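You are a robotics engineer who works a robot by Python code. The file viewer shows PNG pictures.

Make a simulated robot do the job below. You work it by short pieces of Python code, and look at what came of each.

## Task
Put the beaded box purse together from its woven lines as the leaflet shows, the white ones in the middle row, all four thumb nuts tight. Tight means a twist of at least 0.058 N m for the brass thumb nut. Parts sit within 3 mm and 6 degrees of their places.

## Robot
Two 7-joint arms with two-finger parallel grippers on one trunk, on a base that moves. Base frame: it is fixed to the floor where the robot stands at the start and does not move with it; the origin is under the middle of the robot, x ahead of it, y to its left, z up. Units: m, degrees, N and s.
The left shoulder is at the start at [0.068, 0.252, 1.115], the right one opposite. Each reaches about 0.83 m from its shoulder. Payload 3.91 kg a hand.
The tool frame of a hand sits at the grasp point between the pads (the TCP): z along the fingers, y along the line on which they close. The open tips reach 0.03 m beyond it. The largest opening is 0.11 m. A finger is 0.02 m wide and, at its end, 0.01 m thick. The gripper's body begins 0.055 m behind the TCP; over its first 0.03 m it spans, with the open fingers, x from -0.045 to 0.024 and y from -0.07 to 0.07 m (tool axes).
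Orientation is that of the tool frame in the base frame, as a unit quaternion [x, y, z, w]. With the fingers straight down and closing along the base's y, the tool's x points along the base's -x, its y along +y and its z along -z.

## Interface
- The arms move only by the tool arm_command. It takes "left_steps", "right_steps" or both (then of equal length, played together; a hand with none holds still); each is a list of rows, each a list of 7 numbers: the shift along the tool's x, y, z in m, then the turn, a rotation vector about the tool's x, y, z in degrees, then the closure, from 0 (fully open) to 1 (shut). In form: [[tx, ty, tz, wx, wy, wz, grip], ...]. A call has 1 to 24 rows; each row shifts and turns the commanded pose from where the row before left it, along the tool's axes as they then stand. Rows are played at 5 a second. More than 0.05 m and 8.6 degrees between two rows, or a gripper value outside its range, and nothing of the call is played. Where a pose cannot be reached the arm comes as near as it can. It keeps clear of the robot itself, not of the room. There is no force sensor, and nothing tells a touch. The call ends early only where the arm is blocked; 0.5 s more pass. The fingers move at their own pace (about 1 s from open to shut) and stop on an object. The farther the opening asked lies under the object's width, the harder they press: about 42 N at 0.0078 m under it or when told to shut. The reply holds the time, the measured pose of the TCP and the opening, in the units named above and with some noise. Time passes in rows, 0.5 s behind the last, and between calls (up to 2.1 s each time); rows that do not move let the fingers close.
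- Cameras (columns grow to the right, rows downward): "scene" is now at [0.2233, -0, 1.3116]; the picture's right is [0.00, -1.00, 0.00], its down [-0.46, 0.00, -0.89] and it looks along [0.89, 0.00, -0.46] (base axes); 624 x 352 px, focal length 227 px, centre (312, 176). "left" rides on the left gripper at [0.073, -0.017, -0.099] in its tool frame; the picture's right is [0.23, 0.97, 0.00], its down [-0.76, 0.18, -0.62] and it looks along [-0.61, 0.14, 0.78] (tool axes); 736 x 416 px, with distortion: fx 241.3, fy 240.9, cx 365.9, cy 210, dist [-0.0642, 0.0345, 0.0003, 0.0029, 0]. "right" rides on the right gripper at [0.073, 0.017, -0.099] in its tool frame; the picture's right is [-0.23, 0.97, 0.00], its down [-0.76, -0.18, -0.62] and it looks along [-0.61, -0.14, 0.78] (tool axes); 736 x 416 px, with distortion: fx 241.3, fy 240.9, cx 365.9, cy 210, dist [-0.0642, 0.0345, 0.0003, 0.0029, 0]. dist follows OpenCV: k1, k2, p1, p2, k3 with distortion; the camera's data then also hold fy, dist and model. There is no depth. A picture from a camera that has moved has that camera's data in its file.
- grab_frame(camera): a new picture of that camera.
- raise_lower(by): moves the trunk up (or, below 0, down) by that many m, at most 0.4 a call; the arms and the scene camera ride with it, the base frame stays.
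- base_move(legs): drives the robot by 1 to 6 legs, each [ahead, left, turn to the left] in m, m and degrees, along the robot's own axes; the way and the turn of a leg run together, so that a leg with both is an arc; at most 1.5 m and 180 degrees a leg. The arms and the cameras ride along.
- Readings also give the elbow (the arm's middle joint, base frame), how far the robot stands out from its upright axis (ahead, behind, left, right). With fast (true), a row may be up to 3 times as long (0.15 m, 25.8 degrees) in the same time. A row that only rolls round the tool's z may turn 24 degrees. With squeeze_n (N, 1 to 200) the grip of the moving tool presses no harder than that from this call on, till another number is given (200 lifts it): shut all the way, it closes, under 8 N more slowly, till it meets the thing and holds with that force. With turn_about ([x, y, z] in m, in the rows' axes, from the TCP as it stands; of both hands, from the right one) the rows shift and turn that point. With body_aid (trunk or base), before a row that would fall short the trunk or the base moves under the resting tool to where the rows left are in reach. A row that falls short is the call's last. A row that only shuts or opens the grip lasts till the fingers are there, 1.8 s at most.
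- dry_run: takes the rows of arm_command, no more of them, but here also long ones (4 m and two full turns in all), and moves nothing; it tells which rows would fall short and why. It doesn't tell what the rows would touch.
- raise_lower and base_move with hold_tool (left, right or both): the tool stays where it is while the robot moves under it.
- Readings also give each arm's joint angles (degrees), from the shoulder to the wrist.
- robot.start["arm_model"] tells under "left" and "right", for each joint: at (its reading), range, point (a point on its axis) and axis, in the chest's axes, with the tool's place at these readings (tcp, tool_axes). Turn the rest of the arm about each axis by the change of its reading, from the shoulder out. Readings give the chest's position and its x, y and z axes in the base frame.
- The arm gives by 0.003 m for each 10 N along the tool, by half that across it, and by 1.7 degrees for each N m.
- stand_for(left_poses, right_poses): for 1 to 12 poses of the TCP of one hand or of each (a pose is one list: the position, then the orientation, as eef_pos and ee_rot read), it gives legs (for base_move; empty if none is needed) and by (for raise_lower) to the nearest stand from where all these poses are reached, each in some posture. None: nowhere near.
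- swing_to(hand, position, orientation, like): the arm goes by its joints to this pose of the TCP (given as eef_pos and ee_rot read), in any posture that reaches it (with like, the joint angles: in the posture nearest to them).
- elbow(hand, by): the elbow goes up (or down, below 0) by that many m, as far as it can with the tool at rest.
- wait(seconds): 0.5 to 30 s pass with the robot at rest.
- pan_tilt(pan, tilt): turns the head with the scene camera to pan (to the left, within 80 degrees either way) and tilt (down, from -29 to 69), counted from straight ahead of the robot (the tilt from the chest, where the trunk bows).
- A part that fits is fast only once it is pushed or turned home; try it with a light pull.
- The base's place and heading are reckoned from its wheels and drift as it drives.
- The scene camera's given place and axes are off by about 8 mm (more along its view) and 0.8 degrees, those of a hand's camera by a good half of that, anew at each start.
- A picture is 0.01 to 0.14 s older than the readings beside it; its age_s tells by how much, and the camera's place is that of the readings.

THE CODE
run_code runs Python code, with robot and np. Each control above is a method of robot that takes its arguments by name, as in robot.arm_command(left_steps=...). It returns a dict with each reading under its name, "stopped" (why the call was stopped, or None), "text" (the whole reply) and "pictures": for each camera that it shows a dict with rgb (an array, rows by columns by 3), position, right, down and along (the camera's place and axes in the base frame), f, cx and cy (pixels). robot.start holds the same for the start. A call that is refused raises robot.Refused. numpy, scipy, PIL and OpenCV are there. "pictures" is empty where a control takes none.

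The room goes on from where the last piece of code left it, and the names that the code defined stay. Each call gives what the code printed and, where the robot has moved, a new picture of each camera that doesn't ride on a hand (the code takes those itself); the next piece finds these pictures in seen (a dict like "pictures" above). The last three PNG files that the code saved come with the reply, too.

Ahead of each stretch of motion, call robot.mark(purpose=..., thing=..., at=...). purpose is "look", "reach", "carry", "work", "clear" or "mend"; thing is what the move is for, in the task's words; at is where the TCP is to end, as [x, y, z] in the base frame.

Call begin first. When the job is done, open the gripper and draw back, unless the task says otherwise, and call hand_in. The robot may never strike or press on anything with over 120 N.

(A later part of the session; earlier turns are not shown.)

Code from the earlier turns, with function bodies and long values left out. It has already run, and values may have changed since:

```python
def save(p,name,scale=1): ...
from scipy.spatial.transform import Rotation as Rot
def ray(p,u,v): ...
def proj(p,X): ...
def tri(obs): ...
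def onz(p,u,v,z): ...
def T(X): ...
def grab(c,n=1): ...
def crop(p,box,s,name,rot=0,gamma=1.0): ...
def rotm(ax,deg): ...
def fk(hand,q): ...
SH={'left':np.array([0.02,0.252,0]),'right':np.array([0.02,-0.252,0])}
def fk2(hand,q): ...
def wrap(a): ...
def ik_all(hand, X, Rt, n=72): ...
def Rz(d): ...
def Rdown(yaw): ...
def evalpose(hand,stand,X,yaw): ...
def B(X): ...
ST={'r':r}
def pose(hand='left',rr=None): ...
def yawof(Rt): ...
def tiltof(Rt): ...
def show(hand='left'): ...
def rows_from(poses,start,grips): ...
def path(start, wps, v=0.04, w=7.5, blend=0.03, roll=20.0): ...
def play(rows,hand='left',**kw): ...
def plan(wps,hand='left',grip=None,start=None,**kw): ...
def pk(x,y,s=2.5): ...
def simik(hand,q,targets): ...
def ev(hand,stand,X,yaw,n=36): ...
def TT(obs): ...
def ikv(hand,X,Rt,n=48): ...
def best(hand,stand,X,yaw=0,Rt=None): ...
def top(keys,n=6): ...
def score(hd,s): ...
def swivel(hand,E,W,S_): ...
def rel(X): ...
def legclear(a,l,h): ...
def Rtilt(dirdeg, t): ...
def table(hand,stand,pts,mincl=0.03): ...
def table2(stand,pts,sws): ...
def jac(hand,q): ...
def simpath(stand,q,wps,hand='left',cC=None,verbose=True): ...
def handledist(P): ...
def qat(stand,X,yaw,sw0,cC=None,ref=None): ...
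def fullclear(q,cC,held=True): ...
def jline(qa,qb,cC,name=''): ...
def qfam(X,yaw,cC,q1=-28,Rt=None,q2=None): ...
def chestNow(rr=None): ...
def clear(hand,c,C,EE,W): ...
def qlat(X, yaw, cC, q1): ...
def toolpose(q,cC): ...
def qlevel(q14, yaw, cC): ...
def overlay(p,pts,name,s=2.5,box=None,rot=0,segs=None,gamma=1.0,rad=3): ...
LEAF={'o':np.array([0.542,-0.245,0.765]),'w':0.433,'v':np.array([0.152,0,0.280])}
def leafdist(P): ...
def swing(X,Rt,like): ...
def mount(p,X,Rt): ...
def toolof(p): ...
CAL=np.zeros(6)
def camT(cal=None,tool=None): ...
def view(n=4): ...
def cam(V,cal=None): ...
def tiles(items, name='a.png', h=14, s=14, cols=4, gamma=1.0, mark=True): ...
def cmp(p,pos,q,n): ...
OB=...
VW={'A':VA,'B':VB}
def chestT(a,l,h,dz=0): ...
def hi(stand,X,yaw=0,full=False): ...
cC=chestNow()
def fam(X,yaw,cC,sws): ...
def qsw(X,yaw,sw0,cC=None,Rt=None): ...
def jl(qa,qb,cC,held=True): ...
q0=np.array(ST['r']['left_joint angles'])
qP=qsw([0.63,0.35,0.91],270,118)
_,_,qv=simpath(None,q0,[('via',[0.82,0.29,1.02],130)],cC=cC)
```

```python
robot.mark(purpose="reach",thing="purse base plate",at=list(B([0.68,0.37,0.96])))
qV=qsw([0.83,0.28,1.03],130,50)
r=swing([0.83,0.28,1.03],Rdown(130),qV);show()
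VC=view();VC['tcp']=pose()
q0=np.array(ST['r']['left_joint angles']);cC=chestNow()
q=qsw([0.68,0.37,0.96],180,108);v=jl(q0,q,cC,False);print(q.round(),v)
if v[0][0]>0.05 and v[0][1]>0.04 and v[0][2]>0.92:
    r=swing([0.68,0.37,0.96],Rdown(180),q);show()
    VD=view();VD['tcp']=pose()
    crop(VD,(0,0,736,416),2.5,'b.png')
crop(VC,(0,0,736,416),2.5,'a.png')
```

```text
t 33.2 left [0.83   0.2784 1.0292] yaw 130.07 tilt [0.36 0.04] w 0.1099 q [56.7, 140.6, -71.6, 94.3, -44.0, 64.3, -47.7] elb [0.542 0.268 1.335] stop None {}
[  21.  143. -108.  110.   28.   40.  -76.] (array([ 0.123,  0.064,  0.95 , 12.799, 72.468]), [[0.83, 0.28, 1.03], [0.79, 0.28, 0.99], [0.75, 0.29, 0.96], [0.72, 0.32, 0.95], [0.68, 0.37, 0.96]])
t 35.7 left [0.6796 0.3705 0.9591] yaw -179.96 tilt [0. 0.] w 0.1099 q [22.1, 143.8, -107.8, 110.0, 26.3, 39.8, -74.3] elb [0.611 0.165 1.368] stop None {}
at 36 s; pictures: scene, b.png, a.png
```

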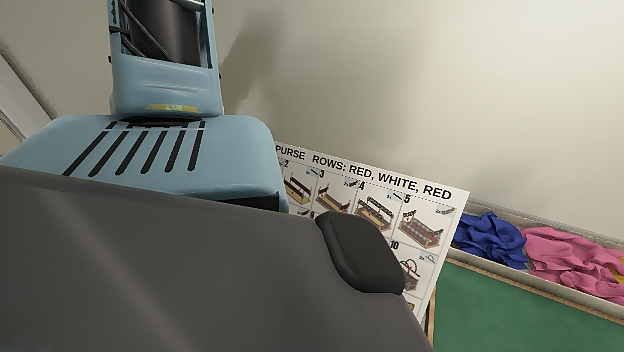

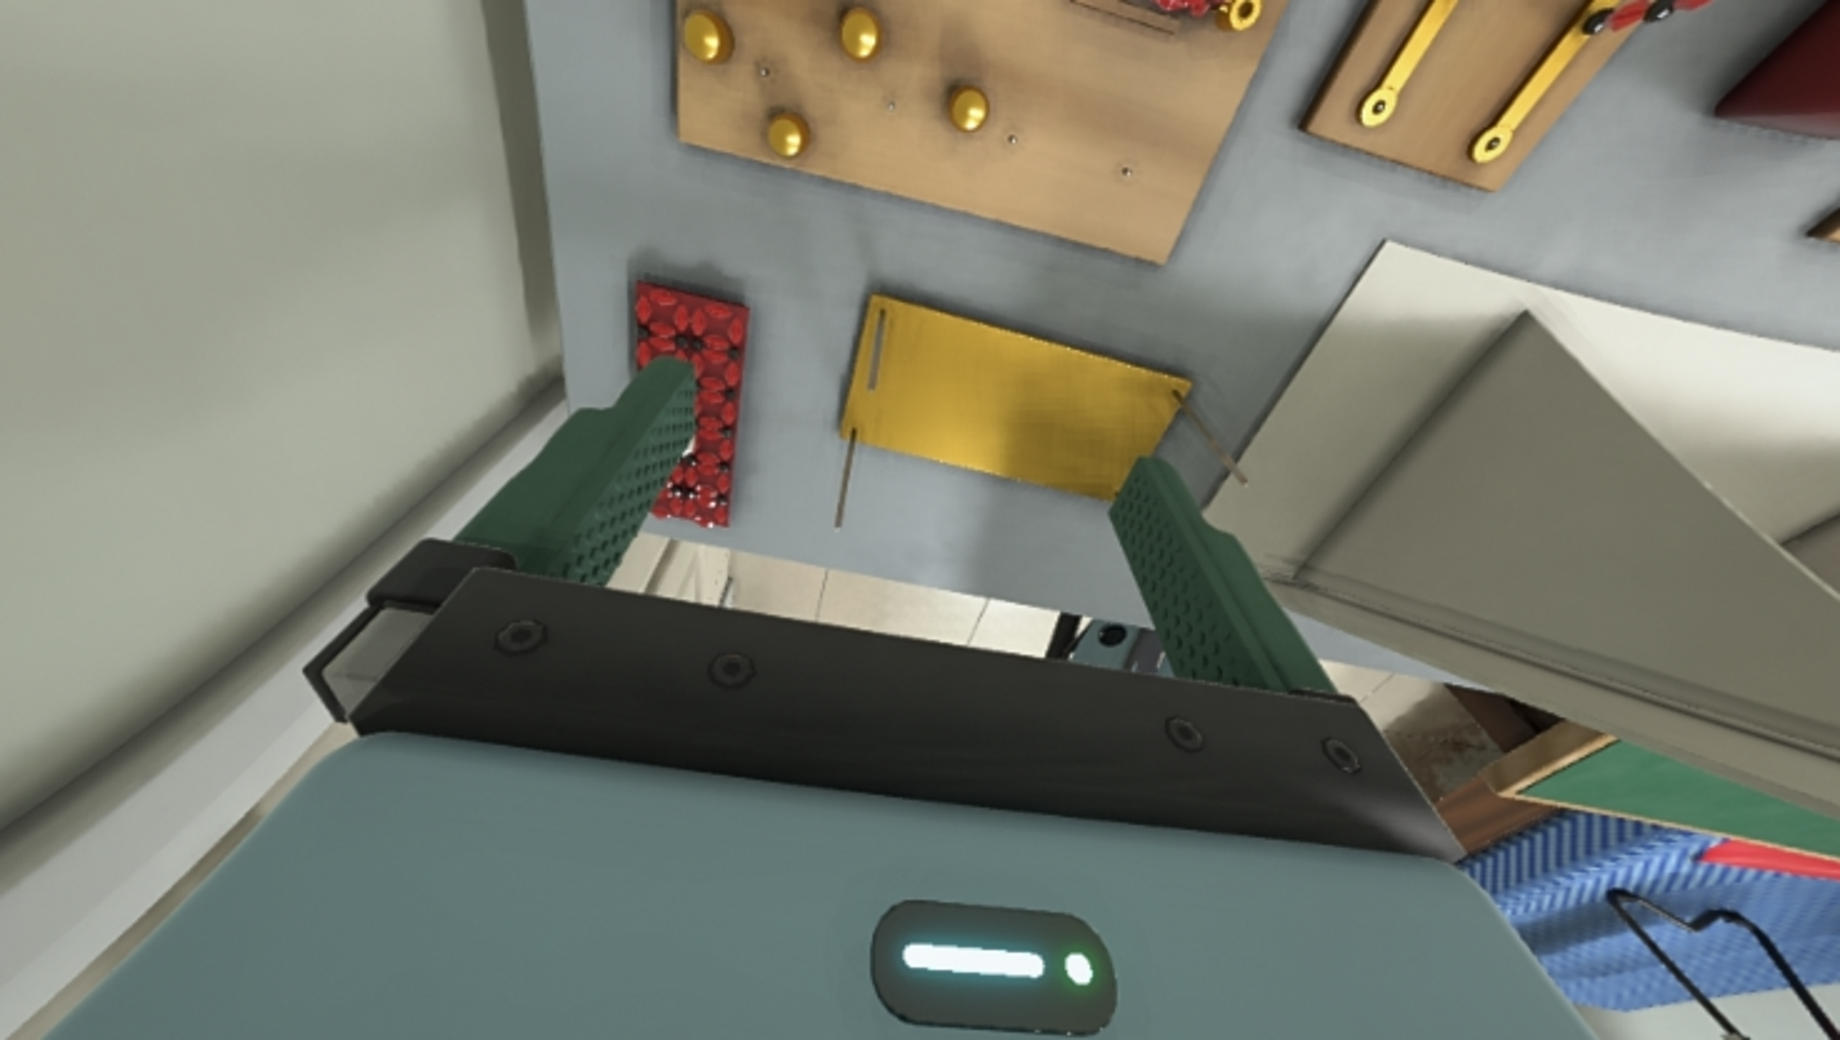

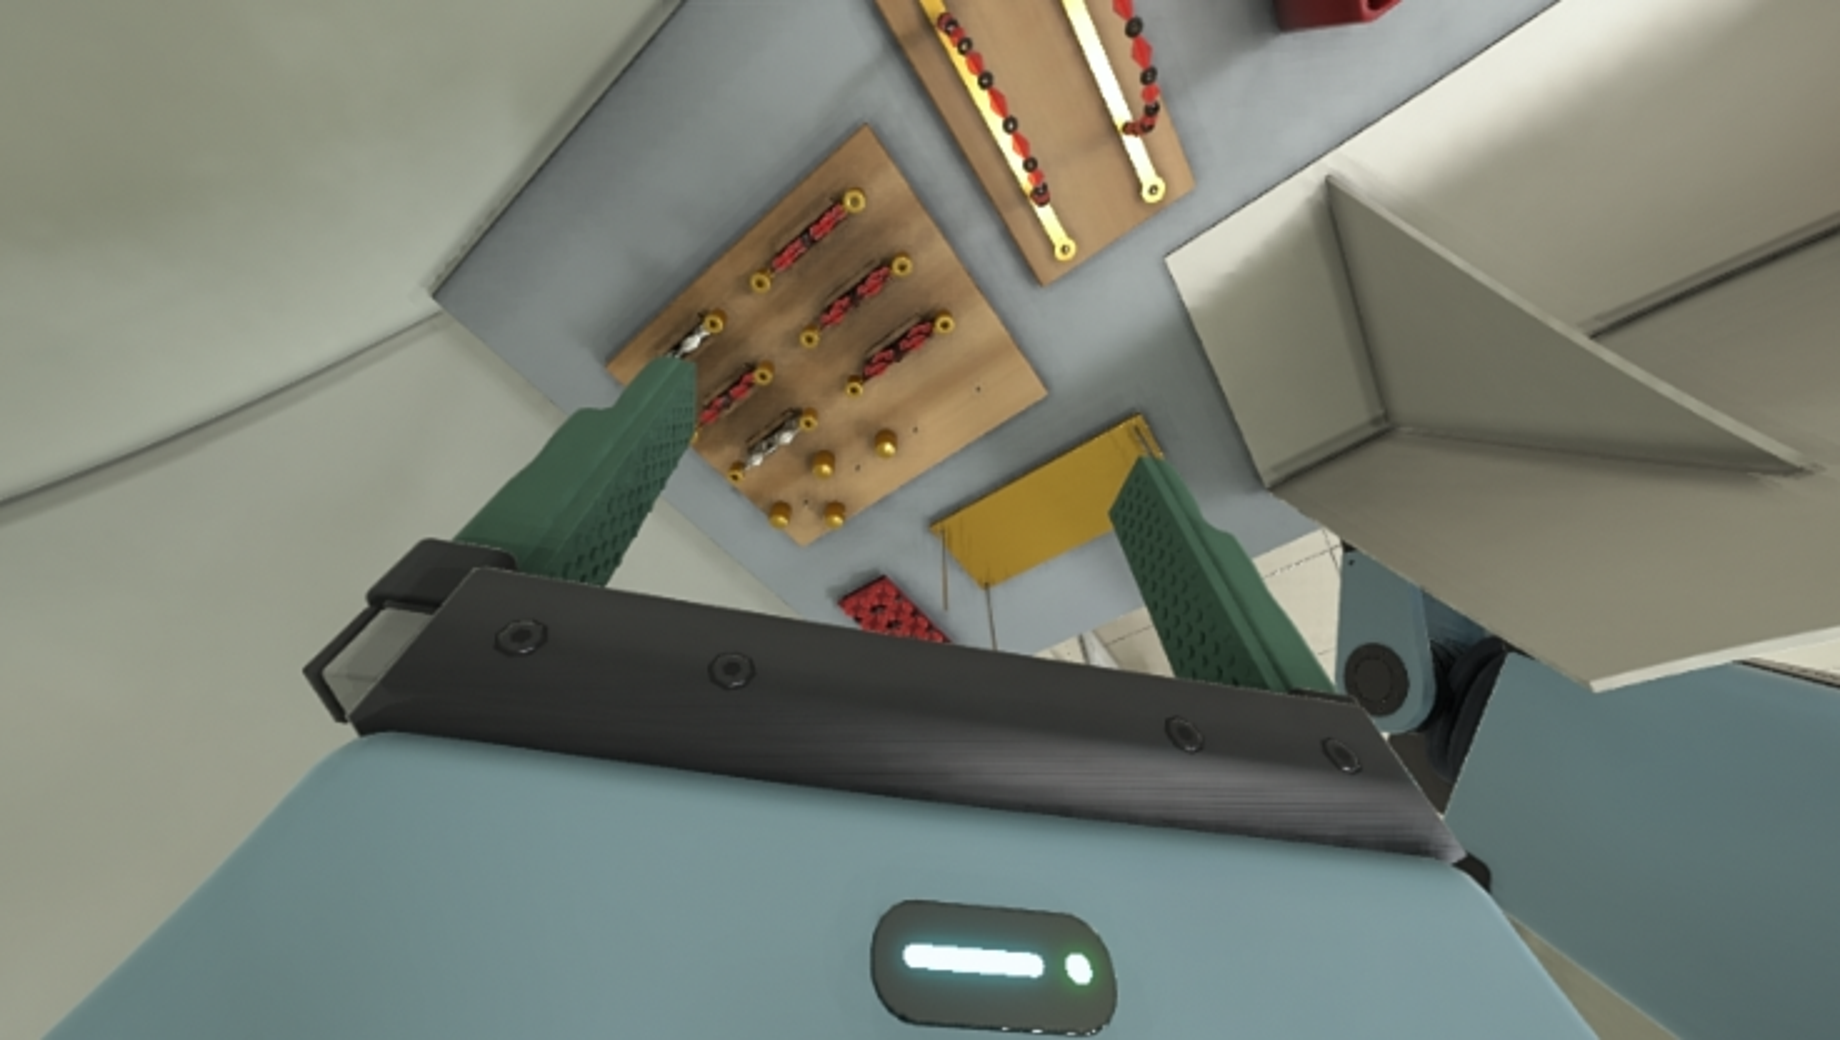

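```python
def pq(x,y,s=2.5): return (x/s-0.5,y/s-0.5)
VW.update(C=VC,D=VD)
def add(n,**kw): OB.setdefault(n,{}).update(kw)
add('h2n',C=pq(1153,189),D=pq(1493,144));add('h1n',C=pq(1065,249),D=pq(1379,107))
add('foot',C=pq(1165,258),D=pq(1385,240));add('cBR',C=pq(1141,414),D=pq(1192,381))
add('cBL',A=pk(221,692),C=pq(930,525),D=pq(872,294));add('cFL',A=pk(9,815),C=pq(985,587),D=pq(841,434))
add('t1FR',A=pk(402,737),C=pq(1047,393),D=pq(1164,264));add('t1FL',A=pk(237,577),C=pq(803,545),D=pq(680,140))
add('t2FL',A=pk(519,685),C=pq(1043,285),D=pq(1302,128));add('t2FR',A=pk(609,767),B=pk(736,611),C=pq(1194,186),D=pq(1495,190))
add('pBR',D=pq(1248,486));add('pBL',A=pk(19,653),C=pq(946,611),D=pq(873,393));add('pFL',B=pk(452,357),D=pq(838,529))
add('pin4',A=pk(415,669),C=pq(978,389),D=pq(1126,171));add('pin3',A=pk(376,631),C=pq(915,429),D=pq(1012,139))
add('s1r',A=pk(479,601),B=pk(739,439),C=pq(944,323),D=pq(1243,11))
add('strut',A=pk(625,892),B=pk(689,707),C=pq(1329,176),D=pq(1527,312))
add('leafTL',B=pk(362,246),C=pq(1593,691))
it=[(VW[k],uv,n+k) for n,o in OB.items() for k,uv in o.items() if n[0]!='l' or n=='leafTL']
print(len(it));tiles(it[:32],'a.png',h=8,s=13,cols=8);tiles(it[32:],'b.png',h=8,s=13,cols=8)
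```

```text
63
at 36 s; pictures: a.png, b.png
```

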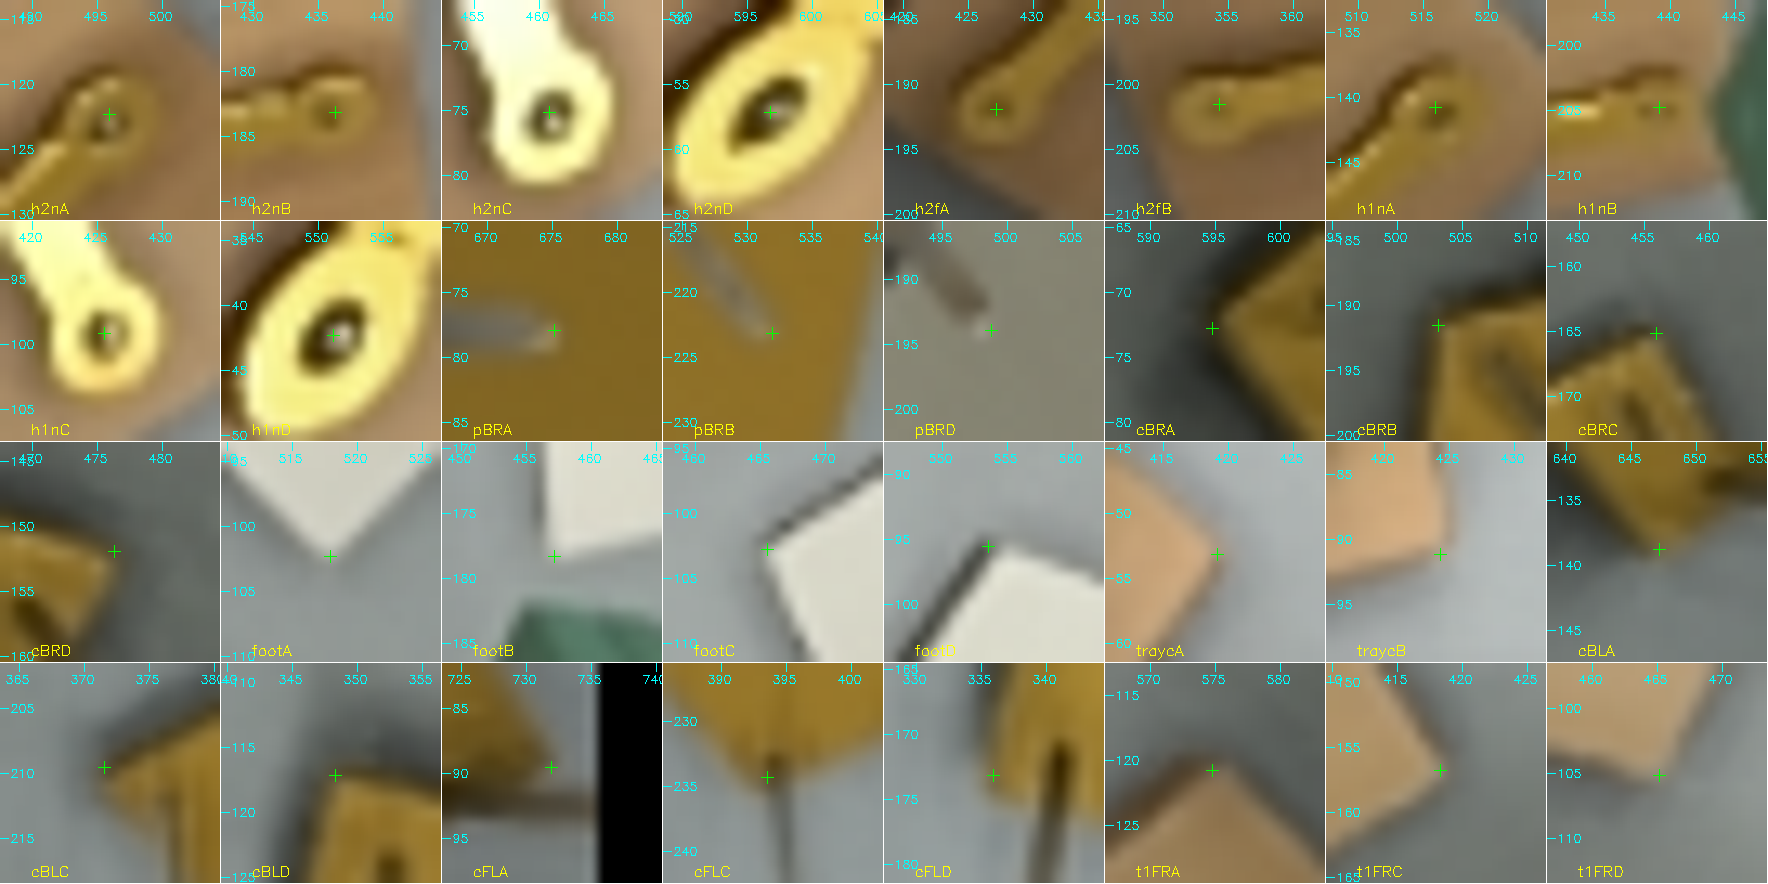

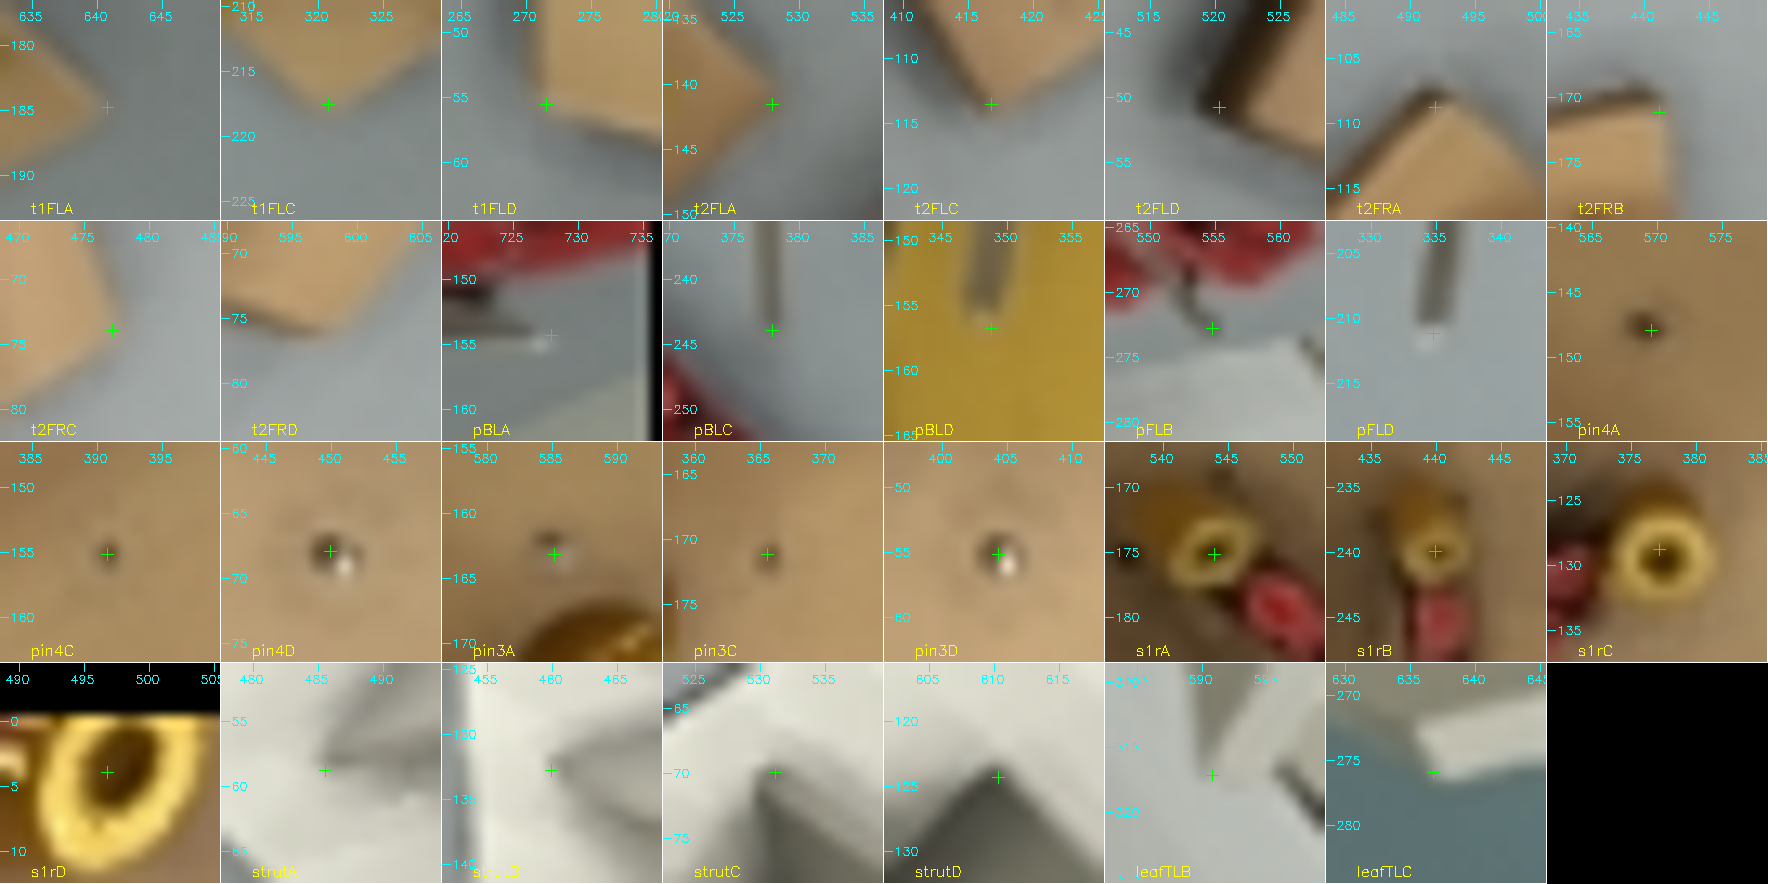

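```python
add('h2n',A=(495.8,122.8),B=(436.0,183.1),C=(460.8,75.5),D=(596.9,57.2));add('h1n',A=(516.2,140.7),B=(438.8,205.0),C=(425.7,99.2),D=(551.1,42.4))
add('cBR',A=(595.6,72.2),B=(503.2,191.5),C=(455.7,165.3),D=(476.4,152.9));add('cBL',A=(647.2,139.5),C=(371.2,210.6),D=(348.4,117.2));add('cFL',A=(732,89.3),C=(393.3,235.6),D=(335.2,174.5))
add('foot',A=(517.9,102.6),B=(456.8,178.6),C=(465.4,102.8),D=(553.9,95.2));add('t1FR',A=(574.8,120.3),C=(418.5,156.9),D=(465.3,105.8));add('t1FL',A=(640.8,185),C=(320.6,218.3),D=(270.7,56.2))
add('t2FL',A=(528,141.6),C=(417,114.2),D=(522.0,52.3));add('t2FR',A=(492,108.7),B=(441.5,170.8),C=(477.8,74.2),D=(598,76.3))
add('pBL',A=(727.8,154.6),C=(377.8,244.6),D=(348.3,156.6));add('pFL',B=(555.3,273.3),D=(334.5,211.9));add('pBR',A=(675.4,78.2),B=(531.7,223.3),D=(498.6,193.9))
add('s1r',A=(543.8,175),B=(439.8,240.2),C=(377.4,129.4),D=(497.8,3.3));add('pin4',A=(569.4,147.7),C=(390.9,155.4),D=(450.5,68.3));add('pin3',A=(585,162.1),C=(365.8,171.4),D=(404.5,55.3))
OB.pop('strut');
for n,k,uv in [('l1n','A',(400.6,53.4)),('l1n','B',(413.8,78.3)),('l3n','A',(351,11.1)),('l3n','B',(404.0,9.6)),('l2n','A',(376.9,33.2)),('l2n','B',(409,46.5)),('l2f','B',(297.5,82.5)),('l4f','B',(270.2,15.2)),('l3f','B',(285,51.6))]: OB[n][k]=uv
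from scipy.optimize import least_squares
GOB={'Lt+':(455.0,181.6),'Lt-':(442.6,204.8),'Rt+':(277.4,144.6),'Rt-':(277.4,173.2),'bL':(541.8,281.8),'bR':(189.6,226.8),'bL2':(586.3,341.6),'bR2':(138.8,287.0)}
def BA(OB,VW,src='tool',sp=0.001,sr=0.1,grip=True,verbose=True):
    names=[n for n in OB if len(OB[n])>1];vs=sorted({k for n in names for k in OB[n]})
    base={k:(VW[k]['tool'] if src=='tool' else (VW[k]['tcp'][0],VW[k]['tool'][1])) for k in vs}
    X0=np.array([tri([(camT(CAL,base[k]),*uv) for k,uv in OB[n].items()])[0] for n in names])
    idx={k:[i for i,n in enumerate(names) if k in OB[n]] for k in vs};uvs={k:np.array([OB[names[i]][k] for i in idx[k]]) for k in vs}
    def unpack(x): return x[:6],x[6:12],x[12:12+6*len(vs)].reshape(-1,6),x[12+6*len(vs):].reshape(-1,3)
    def tl(k,e): return (base[k][0]+e[:3],Rot.from_rotvec(e[3:],degrees=True).as_matrix()@base[k][1])
    def f(x):
        cal,g,dv,P=unpack(x);o=[cal[:3]/0.004,cal[3:]/0.5,(dv[:,:3]/sp).ravel(),(dv[:,3:]/sr).ravel(),(g-[0.01,0.029,0.051,0.024,-0.055,-0.073])/[0.0005,0.0015,0.003,0.0005,0.0005,0.003]]
        for j,k in enumerate(vs): o.append(((proj(camT(cal,tl(k,dv[j])),P[idx[k]])-uvs[k])/0.35).ravel())
        if grip:
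            Gp=[[g[0],0.055,g[1]],[-g[0],0.055,g[1]],[g[0],-0.055,g[1]],[-g[0],-0.055,g[1]],[g[3],g[2],g[4]],[g[3],-g[2],g[4]],[g[3],g[2],g[5]],[g[3],-g[2],g[5]]]
            o.append(((proj(camT(cal),Gp)-np.array(list(GOB.values())))/0.6).ravel())
        return np.concatenate(o)
    x0=np.r_[CAL,0.01,0.029,0.051,0.024,-0.055,-0.073,np.zeros(6*len(vs)),X0.ravel()]
    s=least_squares(f,x0,loss='soft_l1',f_scale=2,x_scale='jac');cal,g,dv,P=unpack(s.x)
    sd=np.sqrt(np.diag(np.linalg.inv(s.jac.T@s.jac)))
    if verbose:
        print(src,'cost %.1f'%s.cost,'cal',cal,'sd',sd[:6],'\n g',g)
        for j,k in enumerate(vs): print('  ',k,(dv[j,:3]*1000).round(2),dv[j,3:].round(2),'rms %.2f'%np.sqrt(np.mean((proj(camT(cal,tl(k,dv[j])),P[idx[k]])-uvs[k])**2)))
    return cal,dict(zip(names,P)),{k:tl(k,dv[j]) for j,k in enumerate(vs)}
for src in ['tool','tcp']:
    for g in [False,True]: cal,PP,TL=BA(OB,VW,src,grip=g)
for n in PP: print(n,PP[n])
```

```text
tool cost 29.3 cal [ 0.0019  0.0008  0.      0.3274  0.4502 -0.0034] sd [0.0017 0.002  0.004  0.1154 0.1144 0.3729] 
 g [ 0.01   0.029  0.051  0.024 -0.055 -0.073]
   A [-0.04  0.3   0.17] [ 0.    0.01 -0.05] rms 0.30
   B [-0.16 -0.29  0.16] [-0.03  0.02  0.12] rms 0.17
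   C [ 0.45  0.25 -0.58] [ 0.08 -0.01  0.01] rms 0.16
   D [-0.24 -0.26  0.23] [-0.04 -0.03 -0.07] rms 0.20
tool cost 39.1 cal [ 0.0015 -0.0002 -0.0019  0.2531  0.4748  0.1312] sd [0.0004 0.0004 0.0006 0.0852 0.109  0.1284] 
 g [ 0.0096  0.0301  0.0531  0.0237 -0.0551 -0.0734]
   A [-0.64  0.64  0.11] [-0.02  0.01 -0.03] rms 0.30
   B [-0.79 -0.52  0.3 ] [-0.05  0.03  0.14] rms 0.17
   C [ 0.81 -0.08 -0.54] [ 0.11 -0.    0.03] rms 0.17
   D [ 0.62 -0.03  0.12] [-0.01 -0.03 -0.04] rms 0.20
tcp cost 29.2 cal [ 0.0013 -0.002   0.      0.3332  0.4696 -0.143 ] sd [0.0017 0.002  0.004  0.1153 0.1144 0.3735] 
 g [ 0.01   0.029  0.051  0.024 -0.055 -0.073]
   A [-0.07 -0.23  0.27] [-0.01  0.01 -0.05] rms 0.30
   B [ 0.07  0.06 -0.44] [-0.03  0.01  0.12] rms 0.17
   C [-0.29  0.11 -0.06] [0.06 0.02 0.01] rms 0.16
   D [0.29 0.06 0.22] [-0.03 -0.04 -0.06] rms 0.20
tcp cost 38.6 cal [ 0.0014 -0.0001 -0.0018  0.2915  0.5044  0.1891] sd [0.0004 0.0004 0.0006 0.0857 0.1095 0.1289] 
 g [ 0.0096  0.0301  0.053   0.0237 -0.0551 -0.0733]
   A [-0.86 -0.67  0.08] [-0.05  0.02 -0.03] rms 0.30
   B [-0.14  0.42 -0.55] [-0.03  0.01  0.14] rms 0.17
   C [ 0.09  0.11 -0.12] [0.08 0.01 0.02] rms 0.16
   D [0.92 0.12 0.59] [-0.03 -0.04 -0.04] rms 0.20
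l1n [ 0.7885 -0.0075  0.7952]
l1f [ 0.9391 -0.0124  0.7944]
l2n [ 0.7874 -0.0444  0.7938]
l2f [ 0.9374 -0.0494  0.7969]
l3n [ 0.7864 -0.0816  0.7966]
l3f [ 0.9373 -0.0862  0.7945]
l4f [ 0.9378 -0.1244  0.79  ]
h2n [0.781  0.1677 0.7898]
h2f [0.9288 0.1607 0.7948]
h1n [0.782  0.2175 0.7895]
pBR [0.6564 0.2332 0.868 ]
cBR [0.663  0.2268 0.7834]
foot [0.743  0.1756 0.7804]
trayc [0.7752 0.0153 0.7805]
cBL [0.6693 0.3891 0.7838]
cFL [0.592  0.3921 0.7833]
t1FR [0.7114 0.2669 0.7843]
t1FL [0.7117 0.4754 0.7848]
t2FL [0.7701 0.2366 0.7848]
t2FR [0.7685 0.149  0.785 ]
pBL [0.6619 0.3826 0.8674]
pFL [0.5974 0.3851 0.8668]
pin4 [0.7411 0.2994 0.7882]
pin3 [0.741  0.3473 0.787 ]
s1r [0.7929 0.2894 0.8096]
leafTL [0.702  0.1756 1.0424]
at 36 s; pictures: none, as the robot has not moved
```

```python
CAL=np.array([0.00145,-0.00015,-0.00185,0.27,0.49,0.16])
LEAF['o']=np.array([0.553,-0.25,0.78]);LEAF['w']=0.428;LEAF['v']=np.array([0.149,0,0.263])
cC=chestNow()
def rep(X,yaw,sws,held=False):
    c,C=cC;o=ikv('left',C.T@(np.array(X)-c),C.T@Rdown(yaw),360)
    if o is None: return 'none'
    k=np.where((o[0][:,5]>0)&(o[0][:,1]>88))[0]
    if not len(k): return 'none'
    sw=np.array([swivel('left',c+C@E,c+C@o[2],c+C@SH['left']) for E in o[1][k]]);ex=[]
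    for s0 in sws:
        i=k[np.argmin(np.abs(sw-s0))]
        if np.abs(sw-s0).min()<3: a,h,_,_=fullclear(o[0][i],cC,held);ex.append('%d: %.3f/%.3f %s'%(s0,a,h,o[0][i].round().astype(int).tolist()))
    return ' '.join(ex)
for da,dl in [(0,0.047),(-0.015,0.045)]:
    print(da,dl)
    for n,X,y in [('gripL',[0.63,0.384,0.825],270),('bR',[0.624+da,0.234+dl,0.82],180),('bRhi',[0.624+da,0.234+dl,0.91],180),('nFR',[0.592+da,0.236+dl,0.91],270),('nFRlo',[0.592+da,0.236+dl,0.885],270),('nBR',[0.656+da,0.233+dl,0.885],270),('bFhi',[0.595+da,0.31+dl,0.91],270),('bF',[0.595+da,0.31+dl,0.82],270),('bB',[0.659+da,0.308+dl,0.82],270),('handle',[0.595+da,0.31+dl,0.96],270),('liner',[0.627+da,0.31+dl,0.95],270)]:
        print('  ',n,rep(X,y,[105,120,135]))
```

```text
0 0.047
   gripL 105: 0.121/0.091 [36, 127, -118, 111, 42, 22, -5] 120: 0.102/0.091 [17, 122, -111, 111, 65, 32, -22] 135: 0.074/0.091 [-6, 119, -100, 111, 78, 44, -29]
   bR 105: 0.055/0.038 [22, 130, -100, 129, 84, 14, -129] 120: 0.031/0.038 [1, 128, -91, 129, 91, 28, -131] 135: 0.007/0.038 [-19, 129, -82, 129, 95, 42, -129]
   bRhi 120: 0.082/0.052 [4, 144, -100, 133, 66, 34, -110] 135: 0.070/0.052 [-13, 142, -97, 133, 76, 47, -117]
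   nFR 120: 0.101/0.065 [7, 143, -106, 137, 68, 32, -28] 135: 0.084/0.065 [-9, 140, -102, 137, 78, 46, -35]
   nFRlo 105: 0.098/0.061 [24, 142, -108, 136, 60, 17, -22] 120: 0.088/0.061 [7, 139, -104, 136, 77, 31, -35] 135: 0.065/0.061 [-10, 136, -98, 136, 84, 45, -39]
   nBR 105: 0.061/0.054 [18, 141, -97, 128, 46, 20, 2] 120: 0.053/0.054 [1, 140, -94, 128, 67, 32, -16] 135: 0.041/0.054 [-16, 140, -90, 128, 78, 45, -22]
   bFhi 105: 0.152/0.118 [30, 142, -118, 123, 36, 27, -4] 120: 0.132/0.118 [15, 137, -116, 123, 58, 37, -22] 135: 0.110/0.118 [-2, 131, -112, 123, 71, 49, -31]
   bF 105: 0.118/0.118 [37, 128, -120, 120, 58, 17, -24] 120: 0.097/0.118 [18, 123, -112, 120, 77, 30, -37] 135: 0.069/0.118 [-5, 119, -101, 120, 86, 43, -40]
   bB 105: 0.086/0.118 [28, 126, -107, 113, 46, 21, -3] 120: 0.067/0.118 [7, 123, -99, 113, 68, 32, -19] 135: 0.045/0.118 [-15, 122, -89, 113, 80, 44, -25]
   handle 120: 0.161/0.118 [14, 144, -118, 123, 48, 42, -14] 135: 0.140/0.118 [-1, 138, -117, 123, 62, 53, -25]
   liner 120: 0.143/0.118 [11, 142, -113, 120, 48, 42, -9] 135: 0.122/0.118 [-4, 137, -111, 120, 62, 53, -20]
-0.015 0.045
   gripL 105: 0.121/0.091 [36, 127, -118, 111, 42, 22, -5] 120: 0.102/0.091 [17, 122, -111, 111, 65, 32, -22] 135: 0.074/0.091 [-6, 119, -100, 111, 78, 44, -29]
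   bR 105: 0.061/0.038 [23, 130, -103, 131, 91, 15, -138] 120: 0.038/0.038 [3, 128, -93, 131, 95, 29, -136] 135: 0.014/0.038 [-19, 128, -84, 131, 98, 43, -134]
   bRhi 120: 0.089/0.057 [5, 144, -102, 135, 68, 33, -114] 135: 0.076/0.057 [-12, 141, -99, 135, 77, 47, -121]
   nFR 120: 0.109/0.070 [8, 143, -108, 139, 71, 32, -33] 135: 0.089/0.070 [-8, 139, -104, 139, 79, 46, -39]
   nFRlo 105: 0.107/0.064 [26, 143, -110, 138, 64, 16, -28] 120: 0.097/0.064 [9, 139, -107, 138, 79, 30, -40] 135: 0.073/0.064 [-9, 135, -101, 138, 86, 44, -43]
   nBR 105: 0.066/0.050 [18, 142, -98, 131, 51, 20, -5] 120: 0.057/0.050 [2, 140, -95, 131, 71, 32, -21] 135: 0.045/0.050 [-16, 140, -91, 131, 80, 46, -26]
   bFhi 105: 0.159/0.120 [31, 143, -120, 125, 36, 25, -7] 120: 0.139/0.120 [17, 137, -118, 125, 58, 35, -25] 135: 0.116/0.120 [0, 131, -114, 125, 71, 48, -34]
   bF 105: 0.126/0.120 [40, 129, -123, 122, 61, 16, -29] 120: 0.104/0.120 [21, 123, -116, 122, 79, 29, -41] 135: 0.076/0.120 [-2, 119, -104, 122, 88, 42, -44]
   bB 105: 0.091/0.118 [29, 127, -110, 115, 49, 20, -8] 120: 0.071/0.118 [9, 123, -102, 115, 71, 31, -24] 135: 0.048/0.118 [-14, 122, -91, 115, 82, 44, -29]
   handle 120: 0.165/0.120 [14, 144, -120, 125, 50, 42, -18] 135: 0.145/0.120 [0, 138, -119, 125, 62, 53, -28]
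   liner 120: 0.148/0.120 [12, 142, -115, 122, 49, 41, -12] 135: 0.127/0.120 [-3, 137, -113, 122, 63, 52, -23]
at 36 s; pictures: none, as the robot has not moved
```

```python
def goto(X,yaw,sw,held=False,minarm=0.03,minhand=0.025,zmin=None,Rt=None):
    cC=chestNow();q0=np.array(ST['r']['left_joint angles']);q=qsw(X,yaw,sw,cC,Rt);v=jl(q0,q,cC,held)
    ok=v[0][0]>minarm and v[0][1]>minhand and (zmin is None or v[0][2]>zmin) and abs(q[6]-q0[6])<200
    print('swing',q.round().astype(int).tolist(),v[0],'OK' if ok else ('REFUSED BY ME',v[1]))
    if not ok: raise RuntimeError('unsafe swing')
    return swing(X,Rdown(yaw) if Rt is None else Rt,q)
robot.mark(purpose="reach",thing="base plate, by its two left posts",at=list(B([0.63,0.384,0.825])))
r=goto([0.63,0.384,0.915],267.9,115,zmin=0.905);show()
VE=view();VE['tcp']=pose();VW['E']=VE
overlay(VE,[proj(cam(VE),PP[n])[0] for n in ['pBR','pBL','pFL','cBR','cBL','cFL','t1FR','pin3','pin4','foot']],'a.png')
```

```text
swing [20, 136, -115, 114, 45, 37, -9] [ 0.141  0.09   0.915  0.447 65.199] OK
t 37.9 left [0.63   0.3839 0.9143] yaw -91.82 tilt [ 0.04 -0.16] w 0.1099 q [20.3, 136.2, -114.9, 114.0, 44.3, 36.4, -8.3] elb [0.63  0.186 1.335] stop None {}
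at 38 s; pictures: scene, a.png
```

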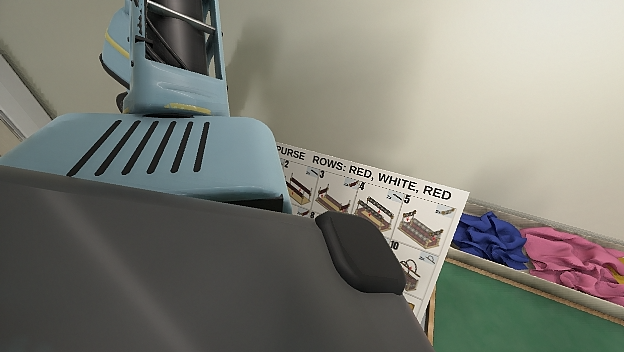

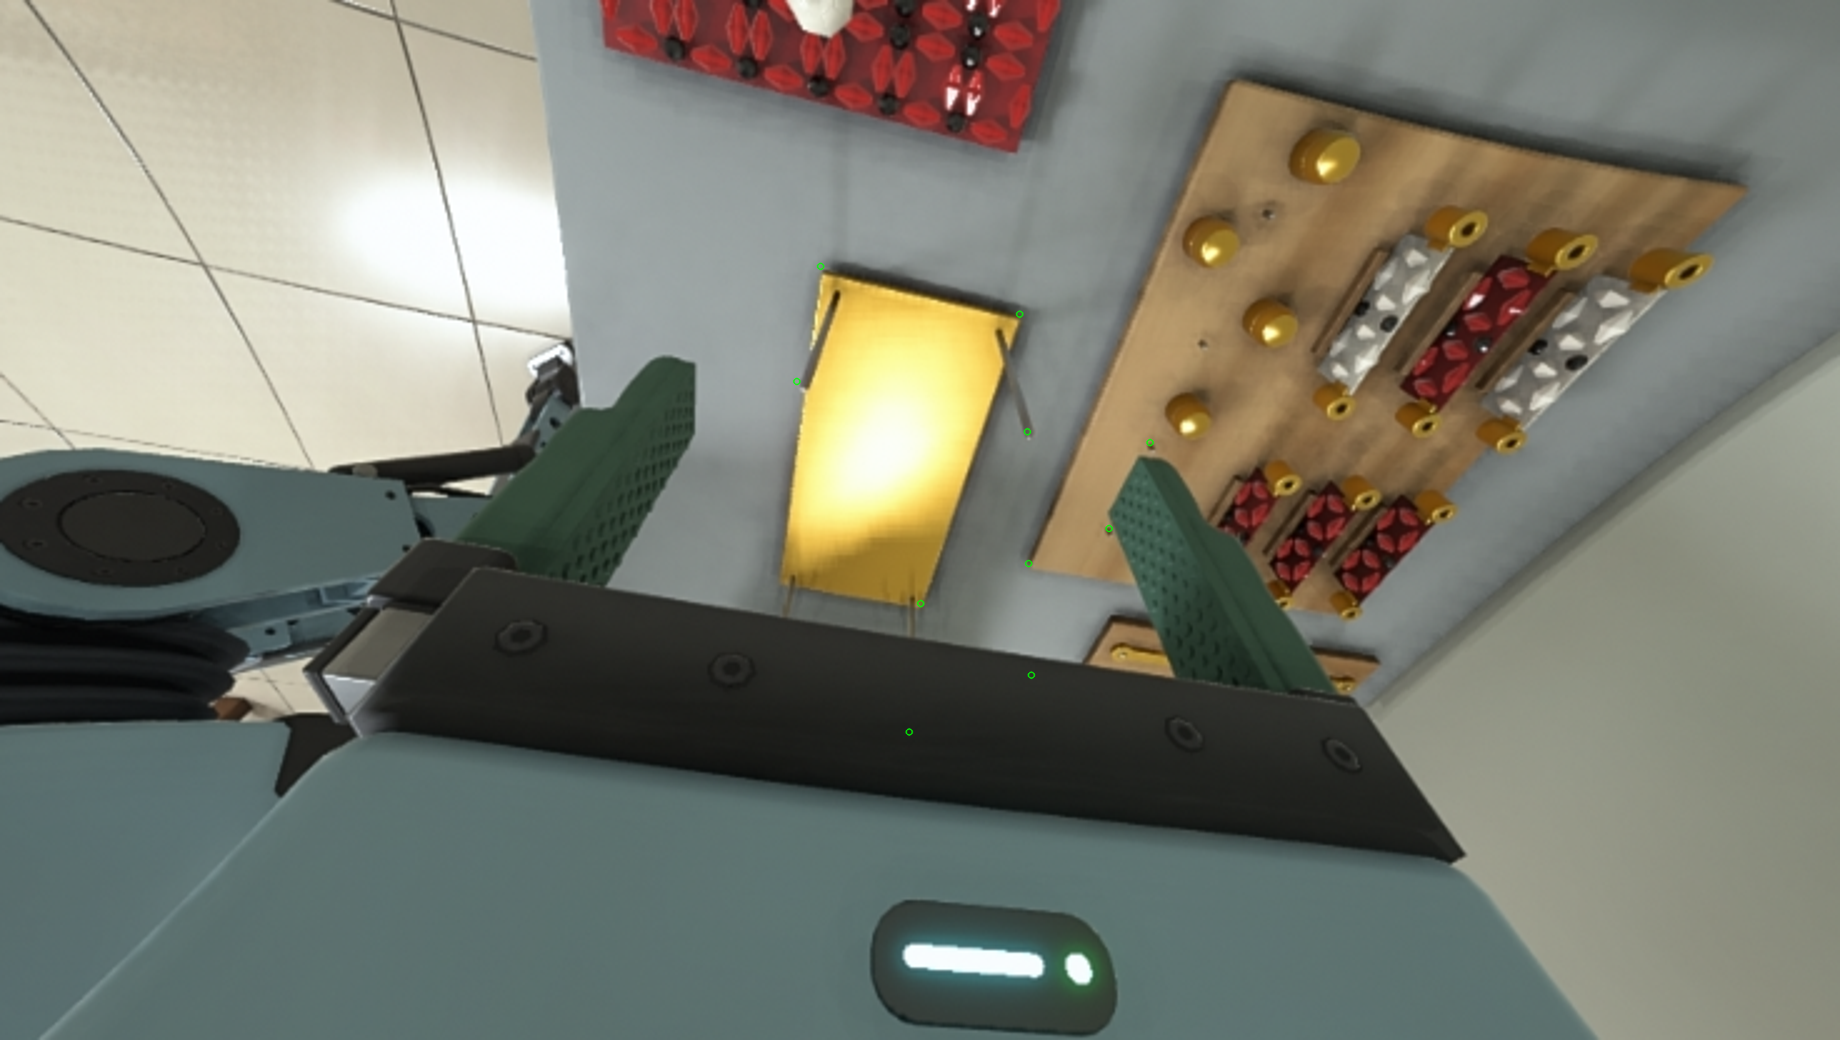

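```python
add('pFL',E=pq(803,389));add('pBL',E=pq(1029,437));add('cFL',E=pq(822,272));add('cBL',E=pq(1022,318));add('cBR',E=pq(922,605));add('cFR',E=pq(780,583),B=pk(469,582))
add('fFL',E=pq(836,293),D=pq(854,430),C=pq(988,583));add('fBL',E=pq(999,331),D=pq(882,311),A=pk(212,704));add('fBR',E=pq(911,597),D=pq(1176,393),C=pq(1137,426));add('fFR',E=pq(793,578),B=pk(477,573))
add('t1FR',E=pq(1030,566));add('t1FL',E=pq(1231,83));add('pin3',E=pq(1151,446));add('h1n',E=pq(1121,653))
add('s1l',E=pq(1287,484),C=pq(854,387),A=pk(426,557));add('s2l',E=pq(1369,498),C=pq(809,338),A=pk(477,521));add('s3l',E=pq(1443,513),C=pq(760,283),A=pk(521,487))
add('s2r',C=pq(901,266),A=pk(530,562),B=pk(785,430));add('s3r',E=pq(1349,611),C=pq(854,201),A=pk(575,525),B=pk(833,420))
add('s4l',E=pq(1467,229),C=pq(736,473),A=pk(351,496));add('s4r',E=pq(1339,408),C=pq(807,421),A=pk(397,535));add('s5l',E=pq(1576,251),A=pk(403,466));add('s5r',E=pq(1424,426),C=pq(763,375),A=pk(448,499));add('s6l',E=pq(1689,269),A=pk(449,436));add('s6r',E=pq(1511,442),C=pq(714,323),A=pk(496,469))
it=[(VW[k],uv,n+k) for n,o in OB.items() for k,uv in o.items() if k=='E' or n[0]=='f' and n!='foot' or n=='cFR' or (n[0]=='s' and n!='s1r')]
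print(len(it));tiles(it[:32],'a.png',h=8,s=13,cols=8);tiles(it[32:],'b.png',h=8,s=13,cols=8)
```

```text
54
at 38 s; pictures: a.png, b.png
```

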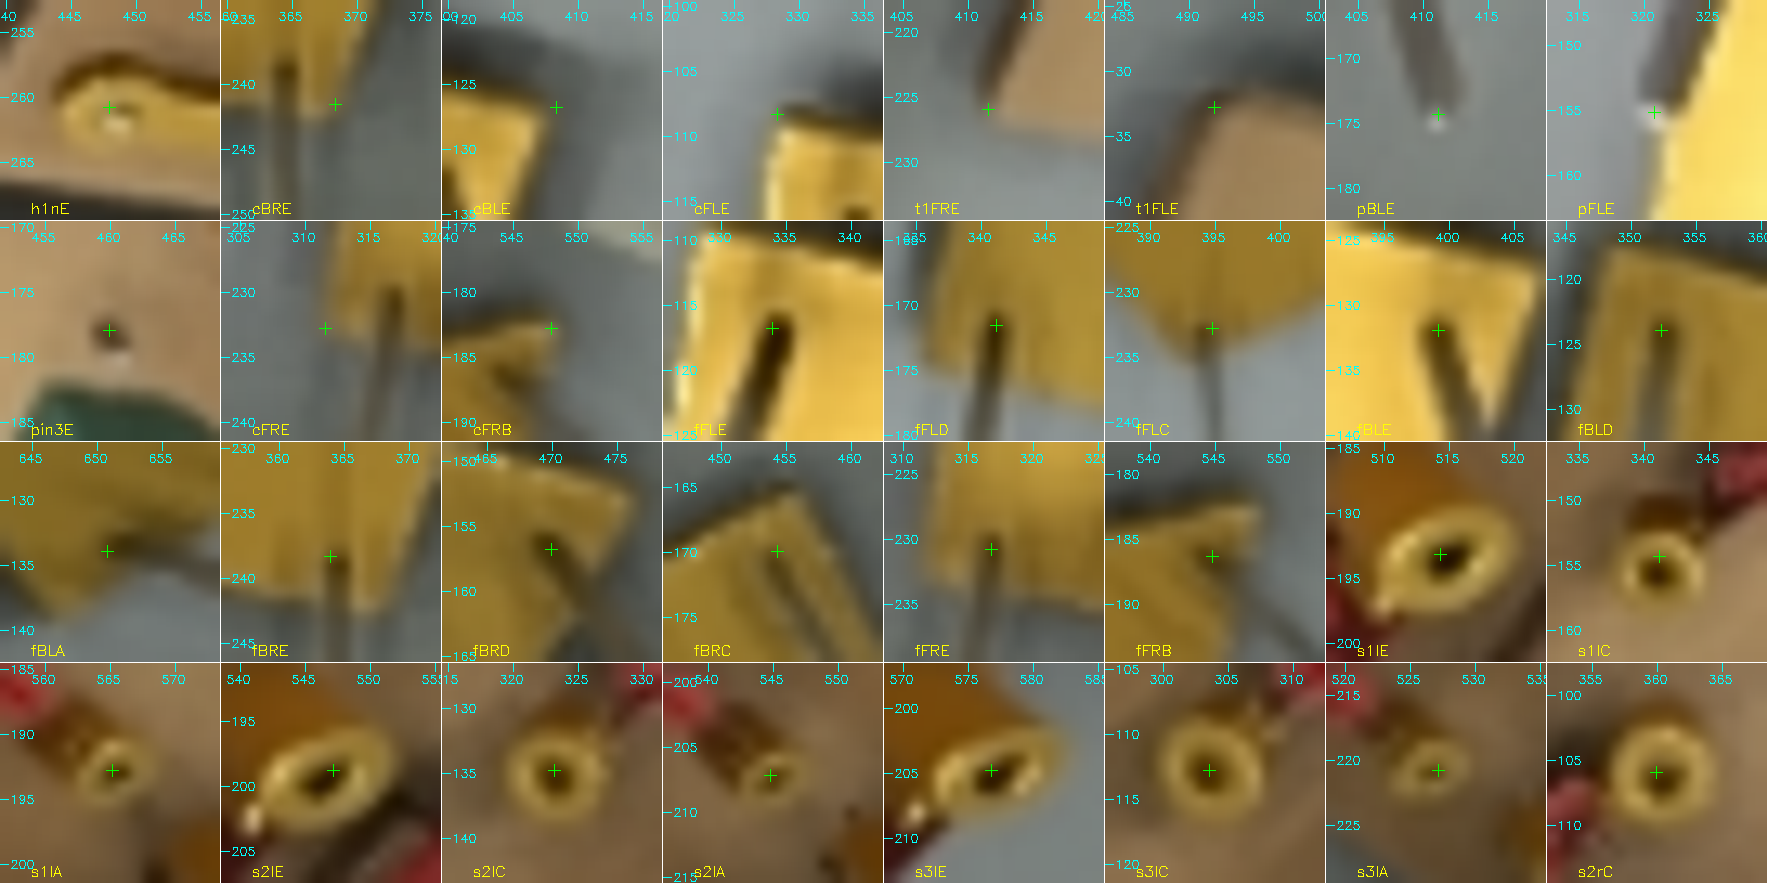

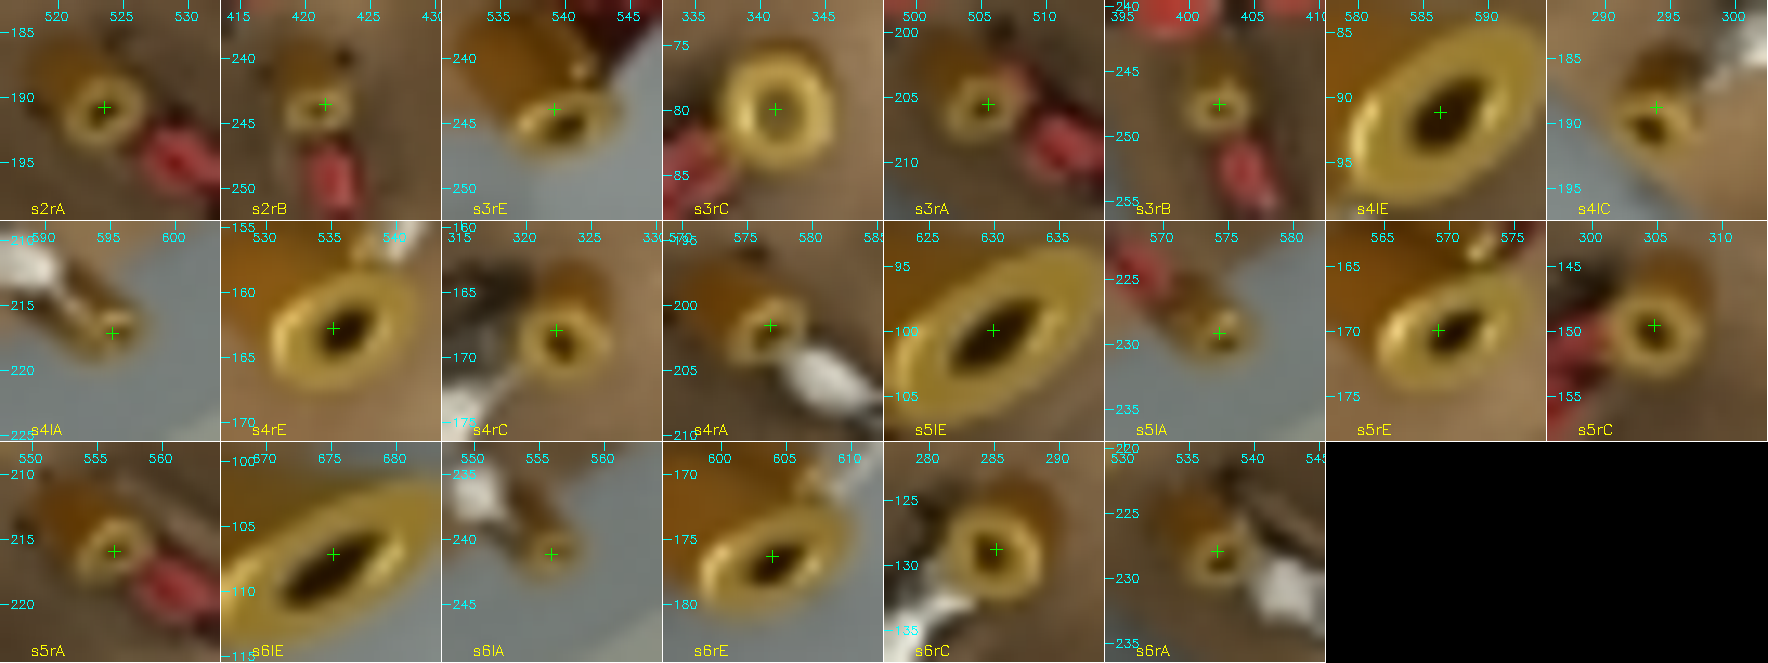

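```python
from scipy import ndimage as ndi
def hole(p,uv,R=2.5):
    g=p['rgb'][:,:,:2].astype(float).mean(2);uv=np.array(uv,float)
    yy,xx=np.mgrid[-R:R+1e-6:0.2,-R:R+1e-6:0.2];m=xx**2+yy**2<=R*R
    for it in range(12):
        val=ndi.map_coordinates(g,[yy+uv[1],xx+uv[0]],order=1,mode='nearest')
        lo=val[m].min();hi_=np.percentile(val[m],85);w=np.clip((lo+0.6*(hi_-lo))-val,0,None)*m
        if w.sum()==0: break
        uv=uv+[(w*xx).sum()/w.sum(),(w*yy).sum()/w.sum()]
    return tuple(uv)
for n,o in OB.items():
    if (n[0]=='s' or n[0]=='l') and n!='leafTL':
        for k in o:
            u2=hole(VW[k],o[k],{'E':3.5,'D':4}.get(k,2.0))
            if np.linalg.norm(np.subtract(u2,o[k]))<1.8 and not (n=='s1r' and k=='D'): o[k]=u2
add('h1n',E=(448.1,261.0));add('cBR',E=(367.6,242.9));add('cBL',E=(407.7,126.6));add('cFL',E=(328.2,108.9));add('t1FR',E=(411.3,227.0));add('t1FL',E=(491.5,31.8));add('pBL',E=(411.1,174.3));add('pFL',E=(321.0,155.2));add('pin3',E=(460.4,179.0))
add('cFR',E=(311.4,233.8),B=(548.7,182.2));add('fFL',E=(334.2,116.9),D=(341.1,171.7),C=(394.6,233.2));add('fBL',E=(399.1,132.2),D=(352.5,124.0),A=(651.3,133.9));add('fBR',E=(364.5,238.8),D=(469.7,156.9),C=(454.2,170.3));add('fFR',E=(317.0,230.6),B=(544.4,186.3))
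for src in ['tool','tcp']: cal,PP,TL=BA(OB,VW,src)
for n in PP:
    if n[0] in 'pfcs': print(n,PP[n])
```

```text
tool cost 66.3 cal [ 0.0014 -0.0001 -0.0019  0.2675  0.5458  0.1709] sd [0.0003 0.0003 0.0006 0.0677 0.0813 0.1093] 
 g [ 0.0096  0.0302  0.0531  0.0237 -0.0551 -0.0734]
   A [-0.26  0.83 -0.12] [-0.03 -0.01 -0.02] rms 0.29
   B [-0.94 -0.5   0.37] [-0.05  0.02  0.01] rms 0.17
   C [ 0.9  -0.24 -0.66] [ 0.12 -0.02  0.03] rms 0.30
   D [ 0.9  -0.35 -0.39] [-0.08 -0.01 -0.  ] rms 0.22
   E [-0.55  0.31  0.83] [ 0.05 -0.    0.05] rms 0.18
tcp cost 64.4 cal [ 0.0013 -0.0001 -0.0019  0.2804  0.5486  0.1819] sd [0.0003 0.0003 0.0006 0.0675 0.081  0.1079] 
 g [ 0.0096  0.0302  0.053   0.0236 -0.0551 -0.0733]
   A [-0.57 -0.59 -0.07] [-0.06  0.   -0.02] rms 0.29
   B [-0.29  0.38 -0.46] [-0.04 -0.    0.02] rms 0.18
   C [ 0.08  0.03 -0.1 ] [0.1  0.   0.02] rms 0.30
   D [ 0.91 -0.08  0.3 ] [-0.09 -0.01 -0.  ] rms 0.22
   E [-0.07  0.24  0.32] [ 0.05 -0.    0.05] rms 0.18
pBR [0.6567 0.2331 0.8681]
cBR [0.6632 0.2264 0.7838]
foot [0.7431 0.1754 0.7806]
cBL [0.6692 0.3891 0.7834]
cFL [0.5922 0.3914 0.7836]
pBL [0.662  0.3825 0.8672]
pFL [0.5986 0.3849 0.8674]
pin4 [0.7412 0.2991 0.7883]
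pin3 [0.7413 0.3469 0.7878]
s1r [0.793  0.2892 0.8097]
cFR [0.5861 0.2287 0.7848]
fFL [0.5984 0.385  0.7842]
fBL [0.6627 0.3827 0.7842]
fBR [0.6566 0.2324 0.784 ]
fFR [0.5928 0.2358 0.7848]
s1l [0.7931 0.3528 0.8099]
s2l [0.831  0.3523 0.8097]
s3l [0.8684 0.3526 0.8102]
s2r [0.8303 0.289  0.8092]
s3r [0.8685 0.2891 0.8082]
s4l [0.7933 0.4523 0.8099]
s4r [0.7932 0.3887 0.81  ]
s5l [0.8315 0.4523 0.8098]
s5r [0.831  0.3885 0.8099]
s6l [0.8696 0.4521 0.8096]
s6r [0.8691 0.3884 0.8098]
at 38 s; pictures: none, as the robot has not moved
```

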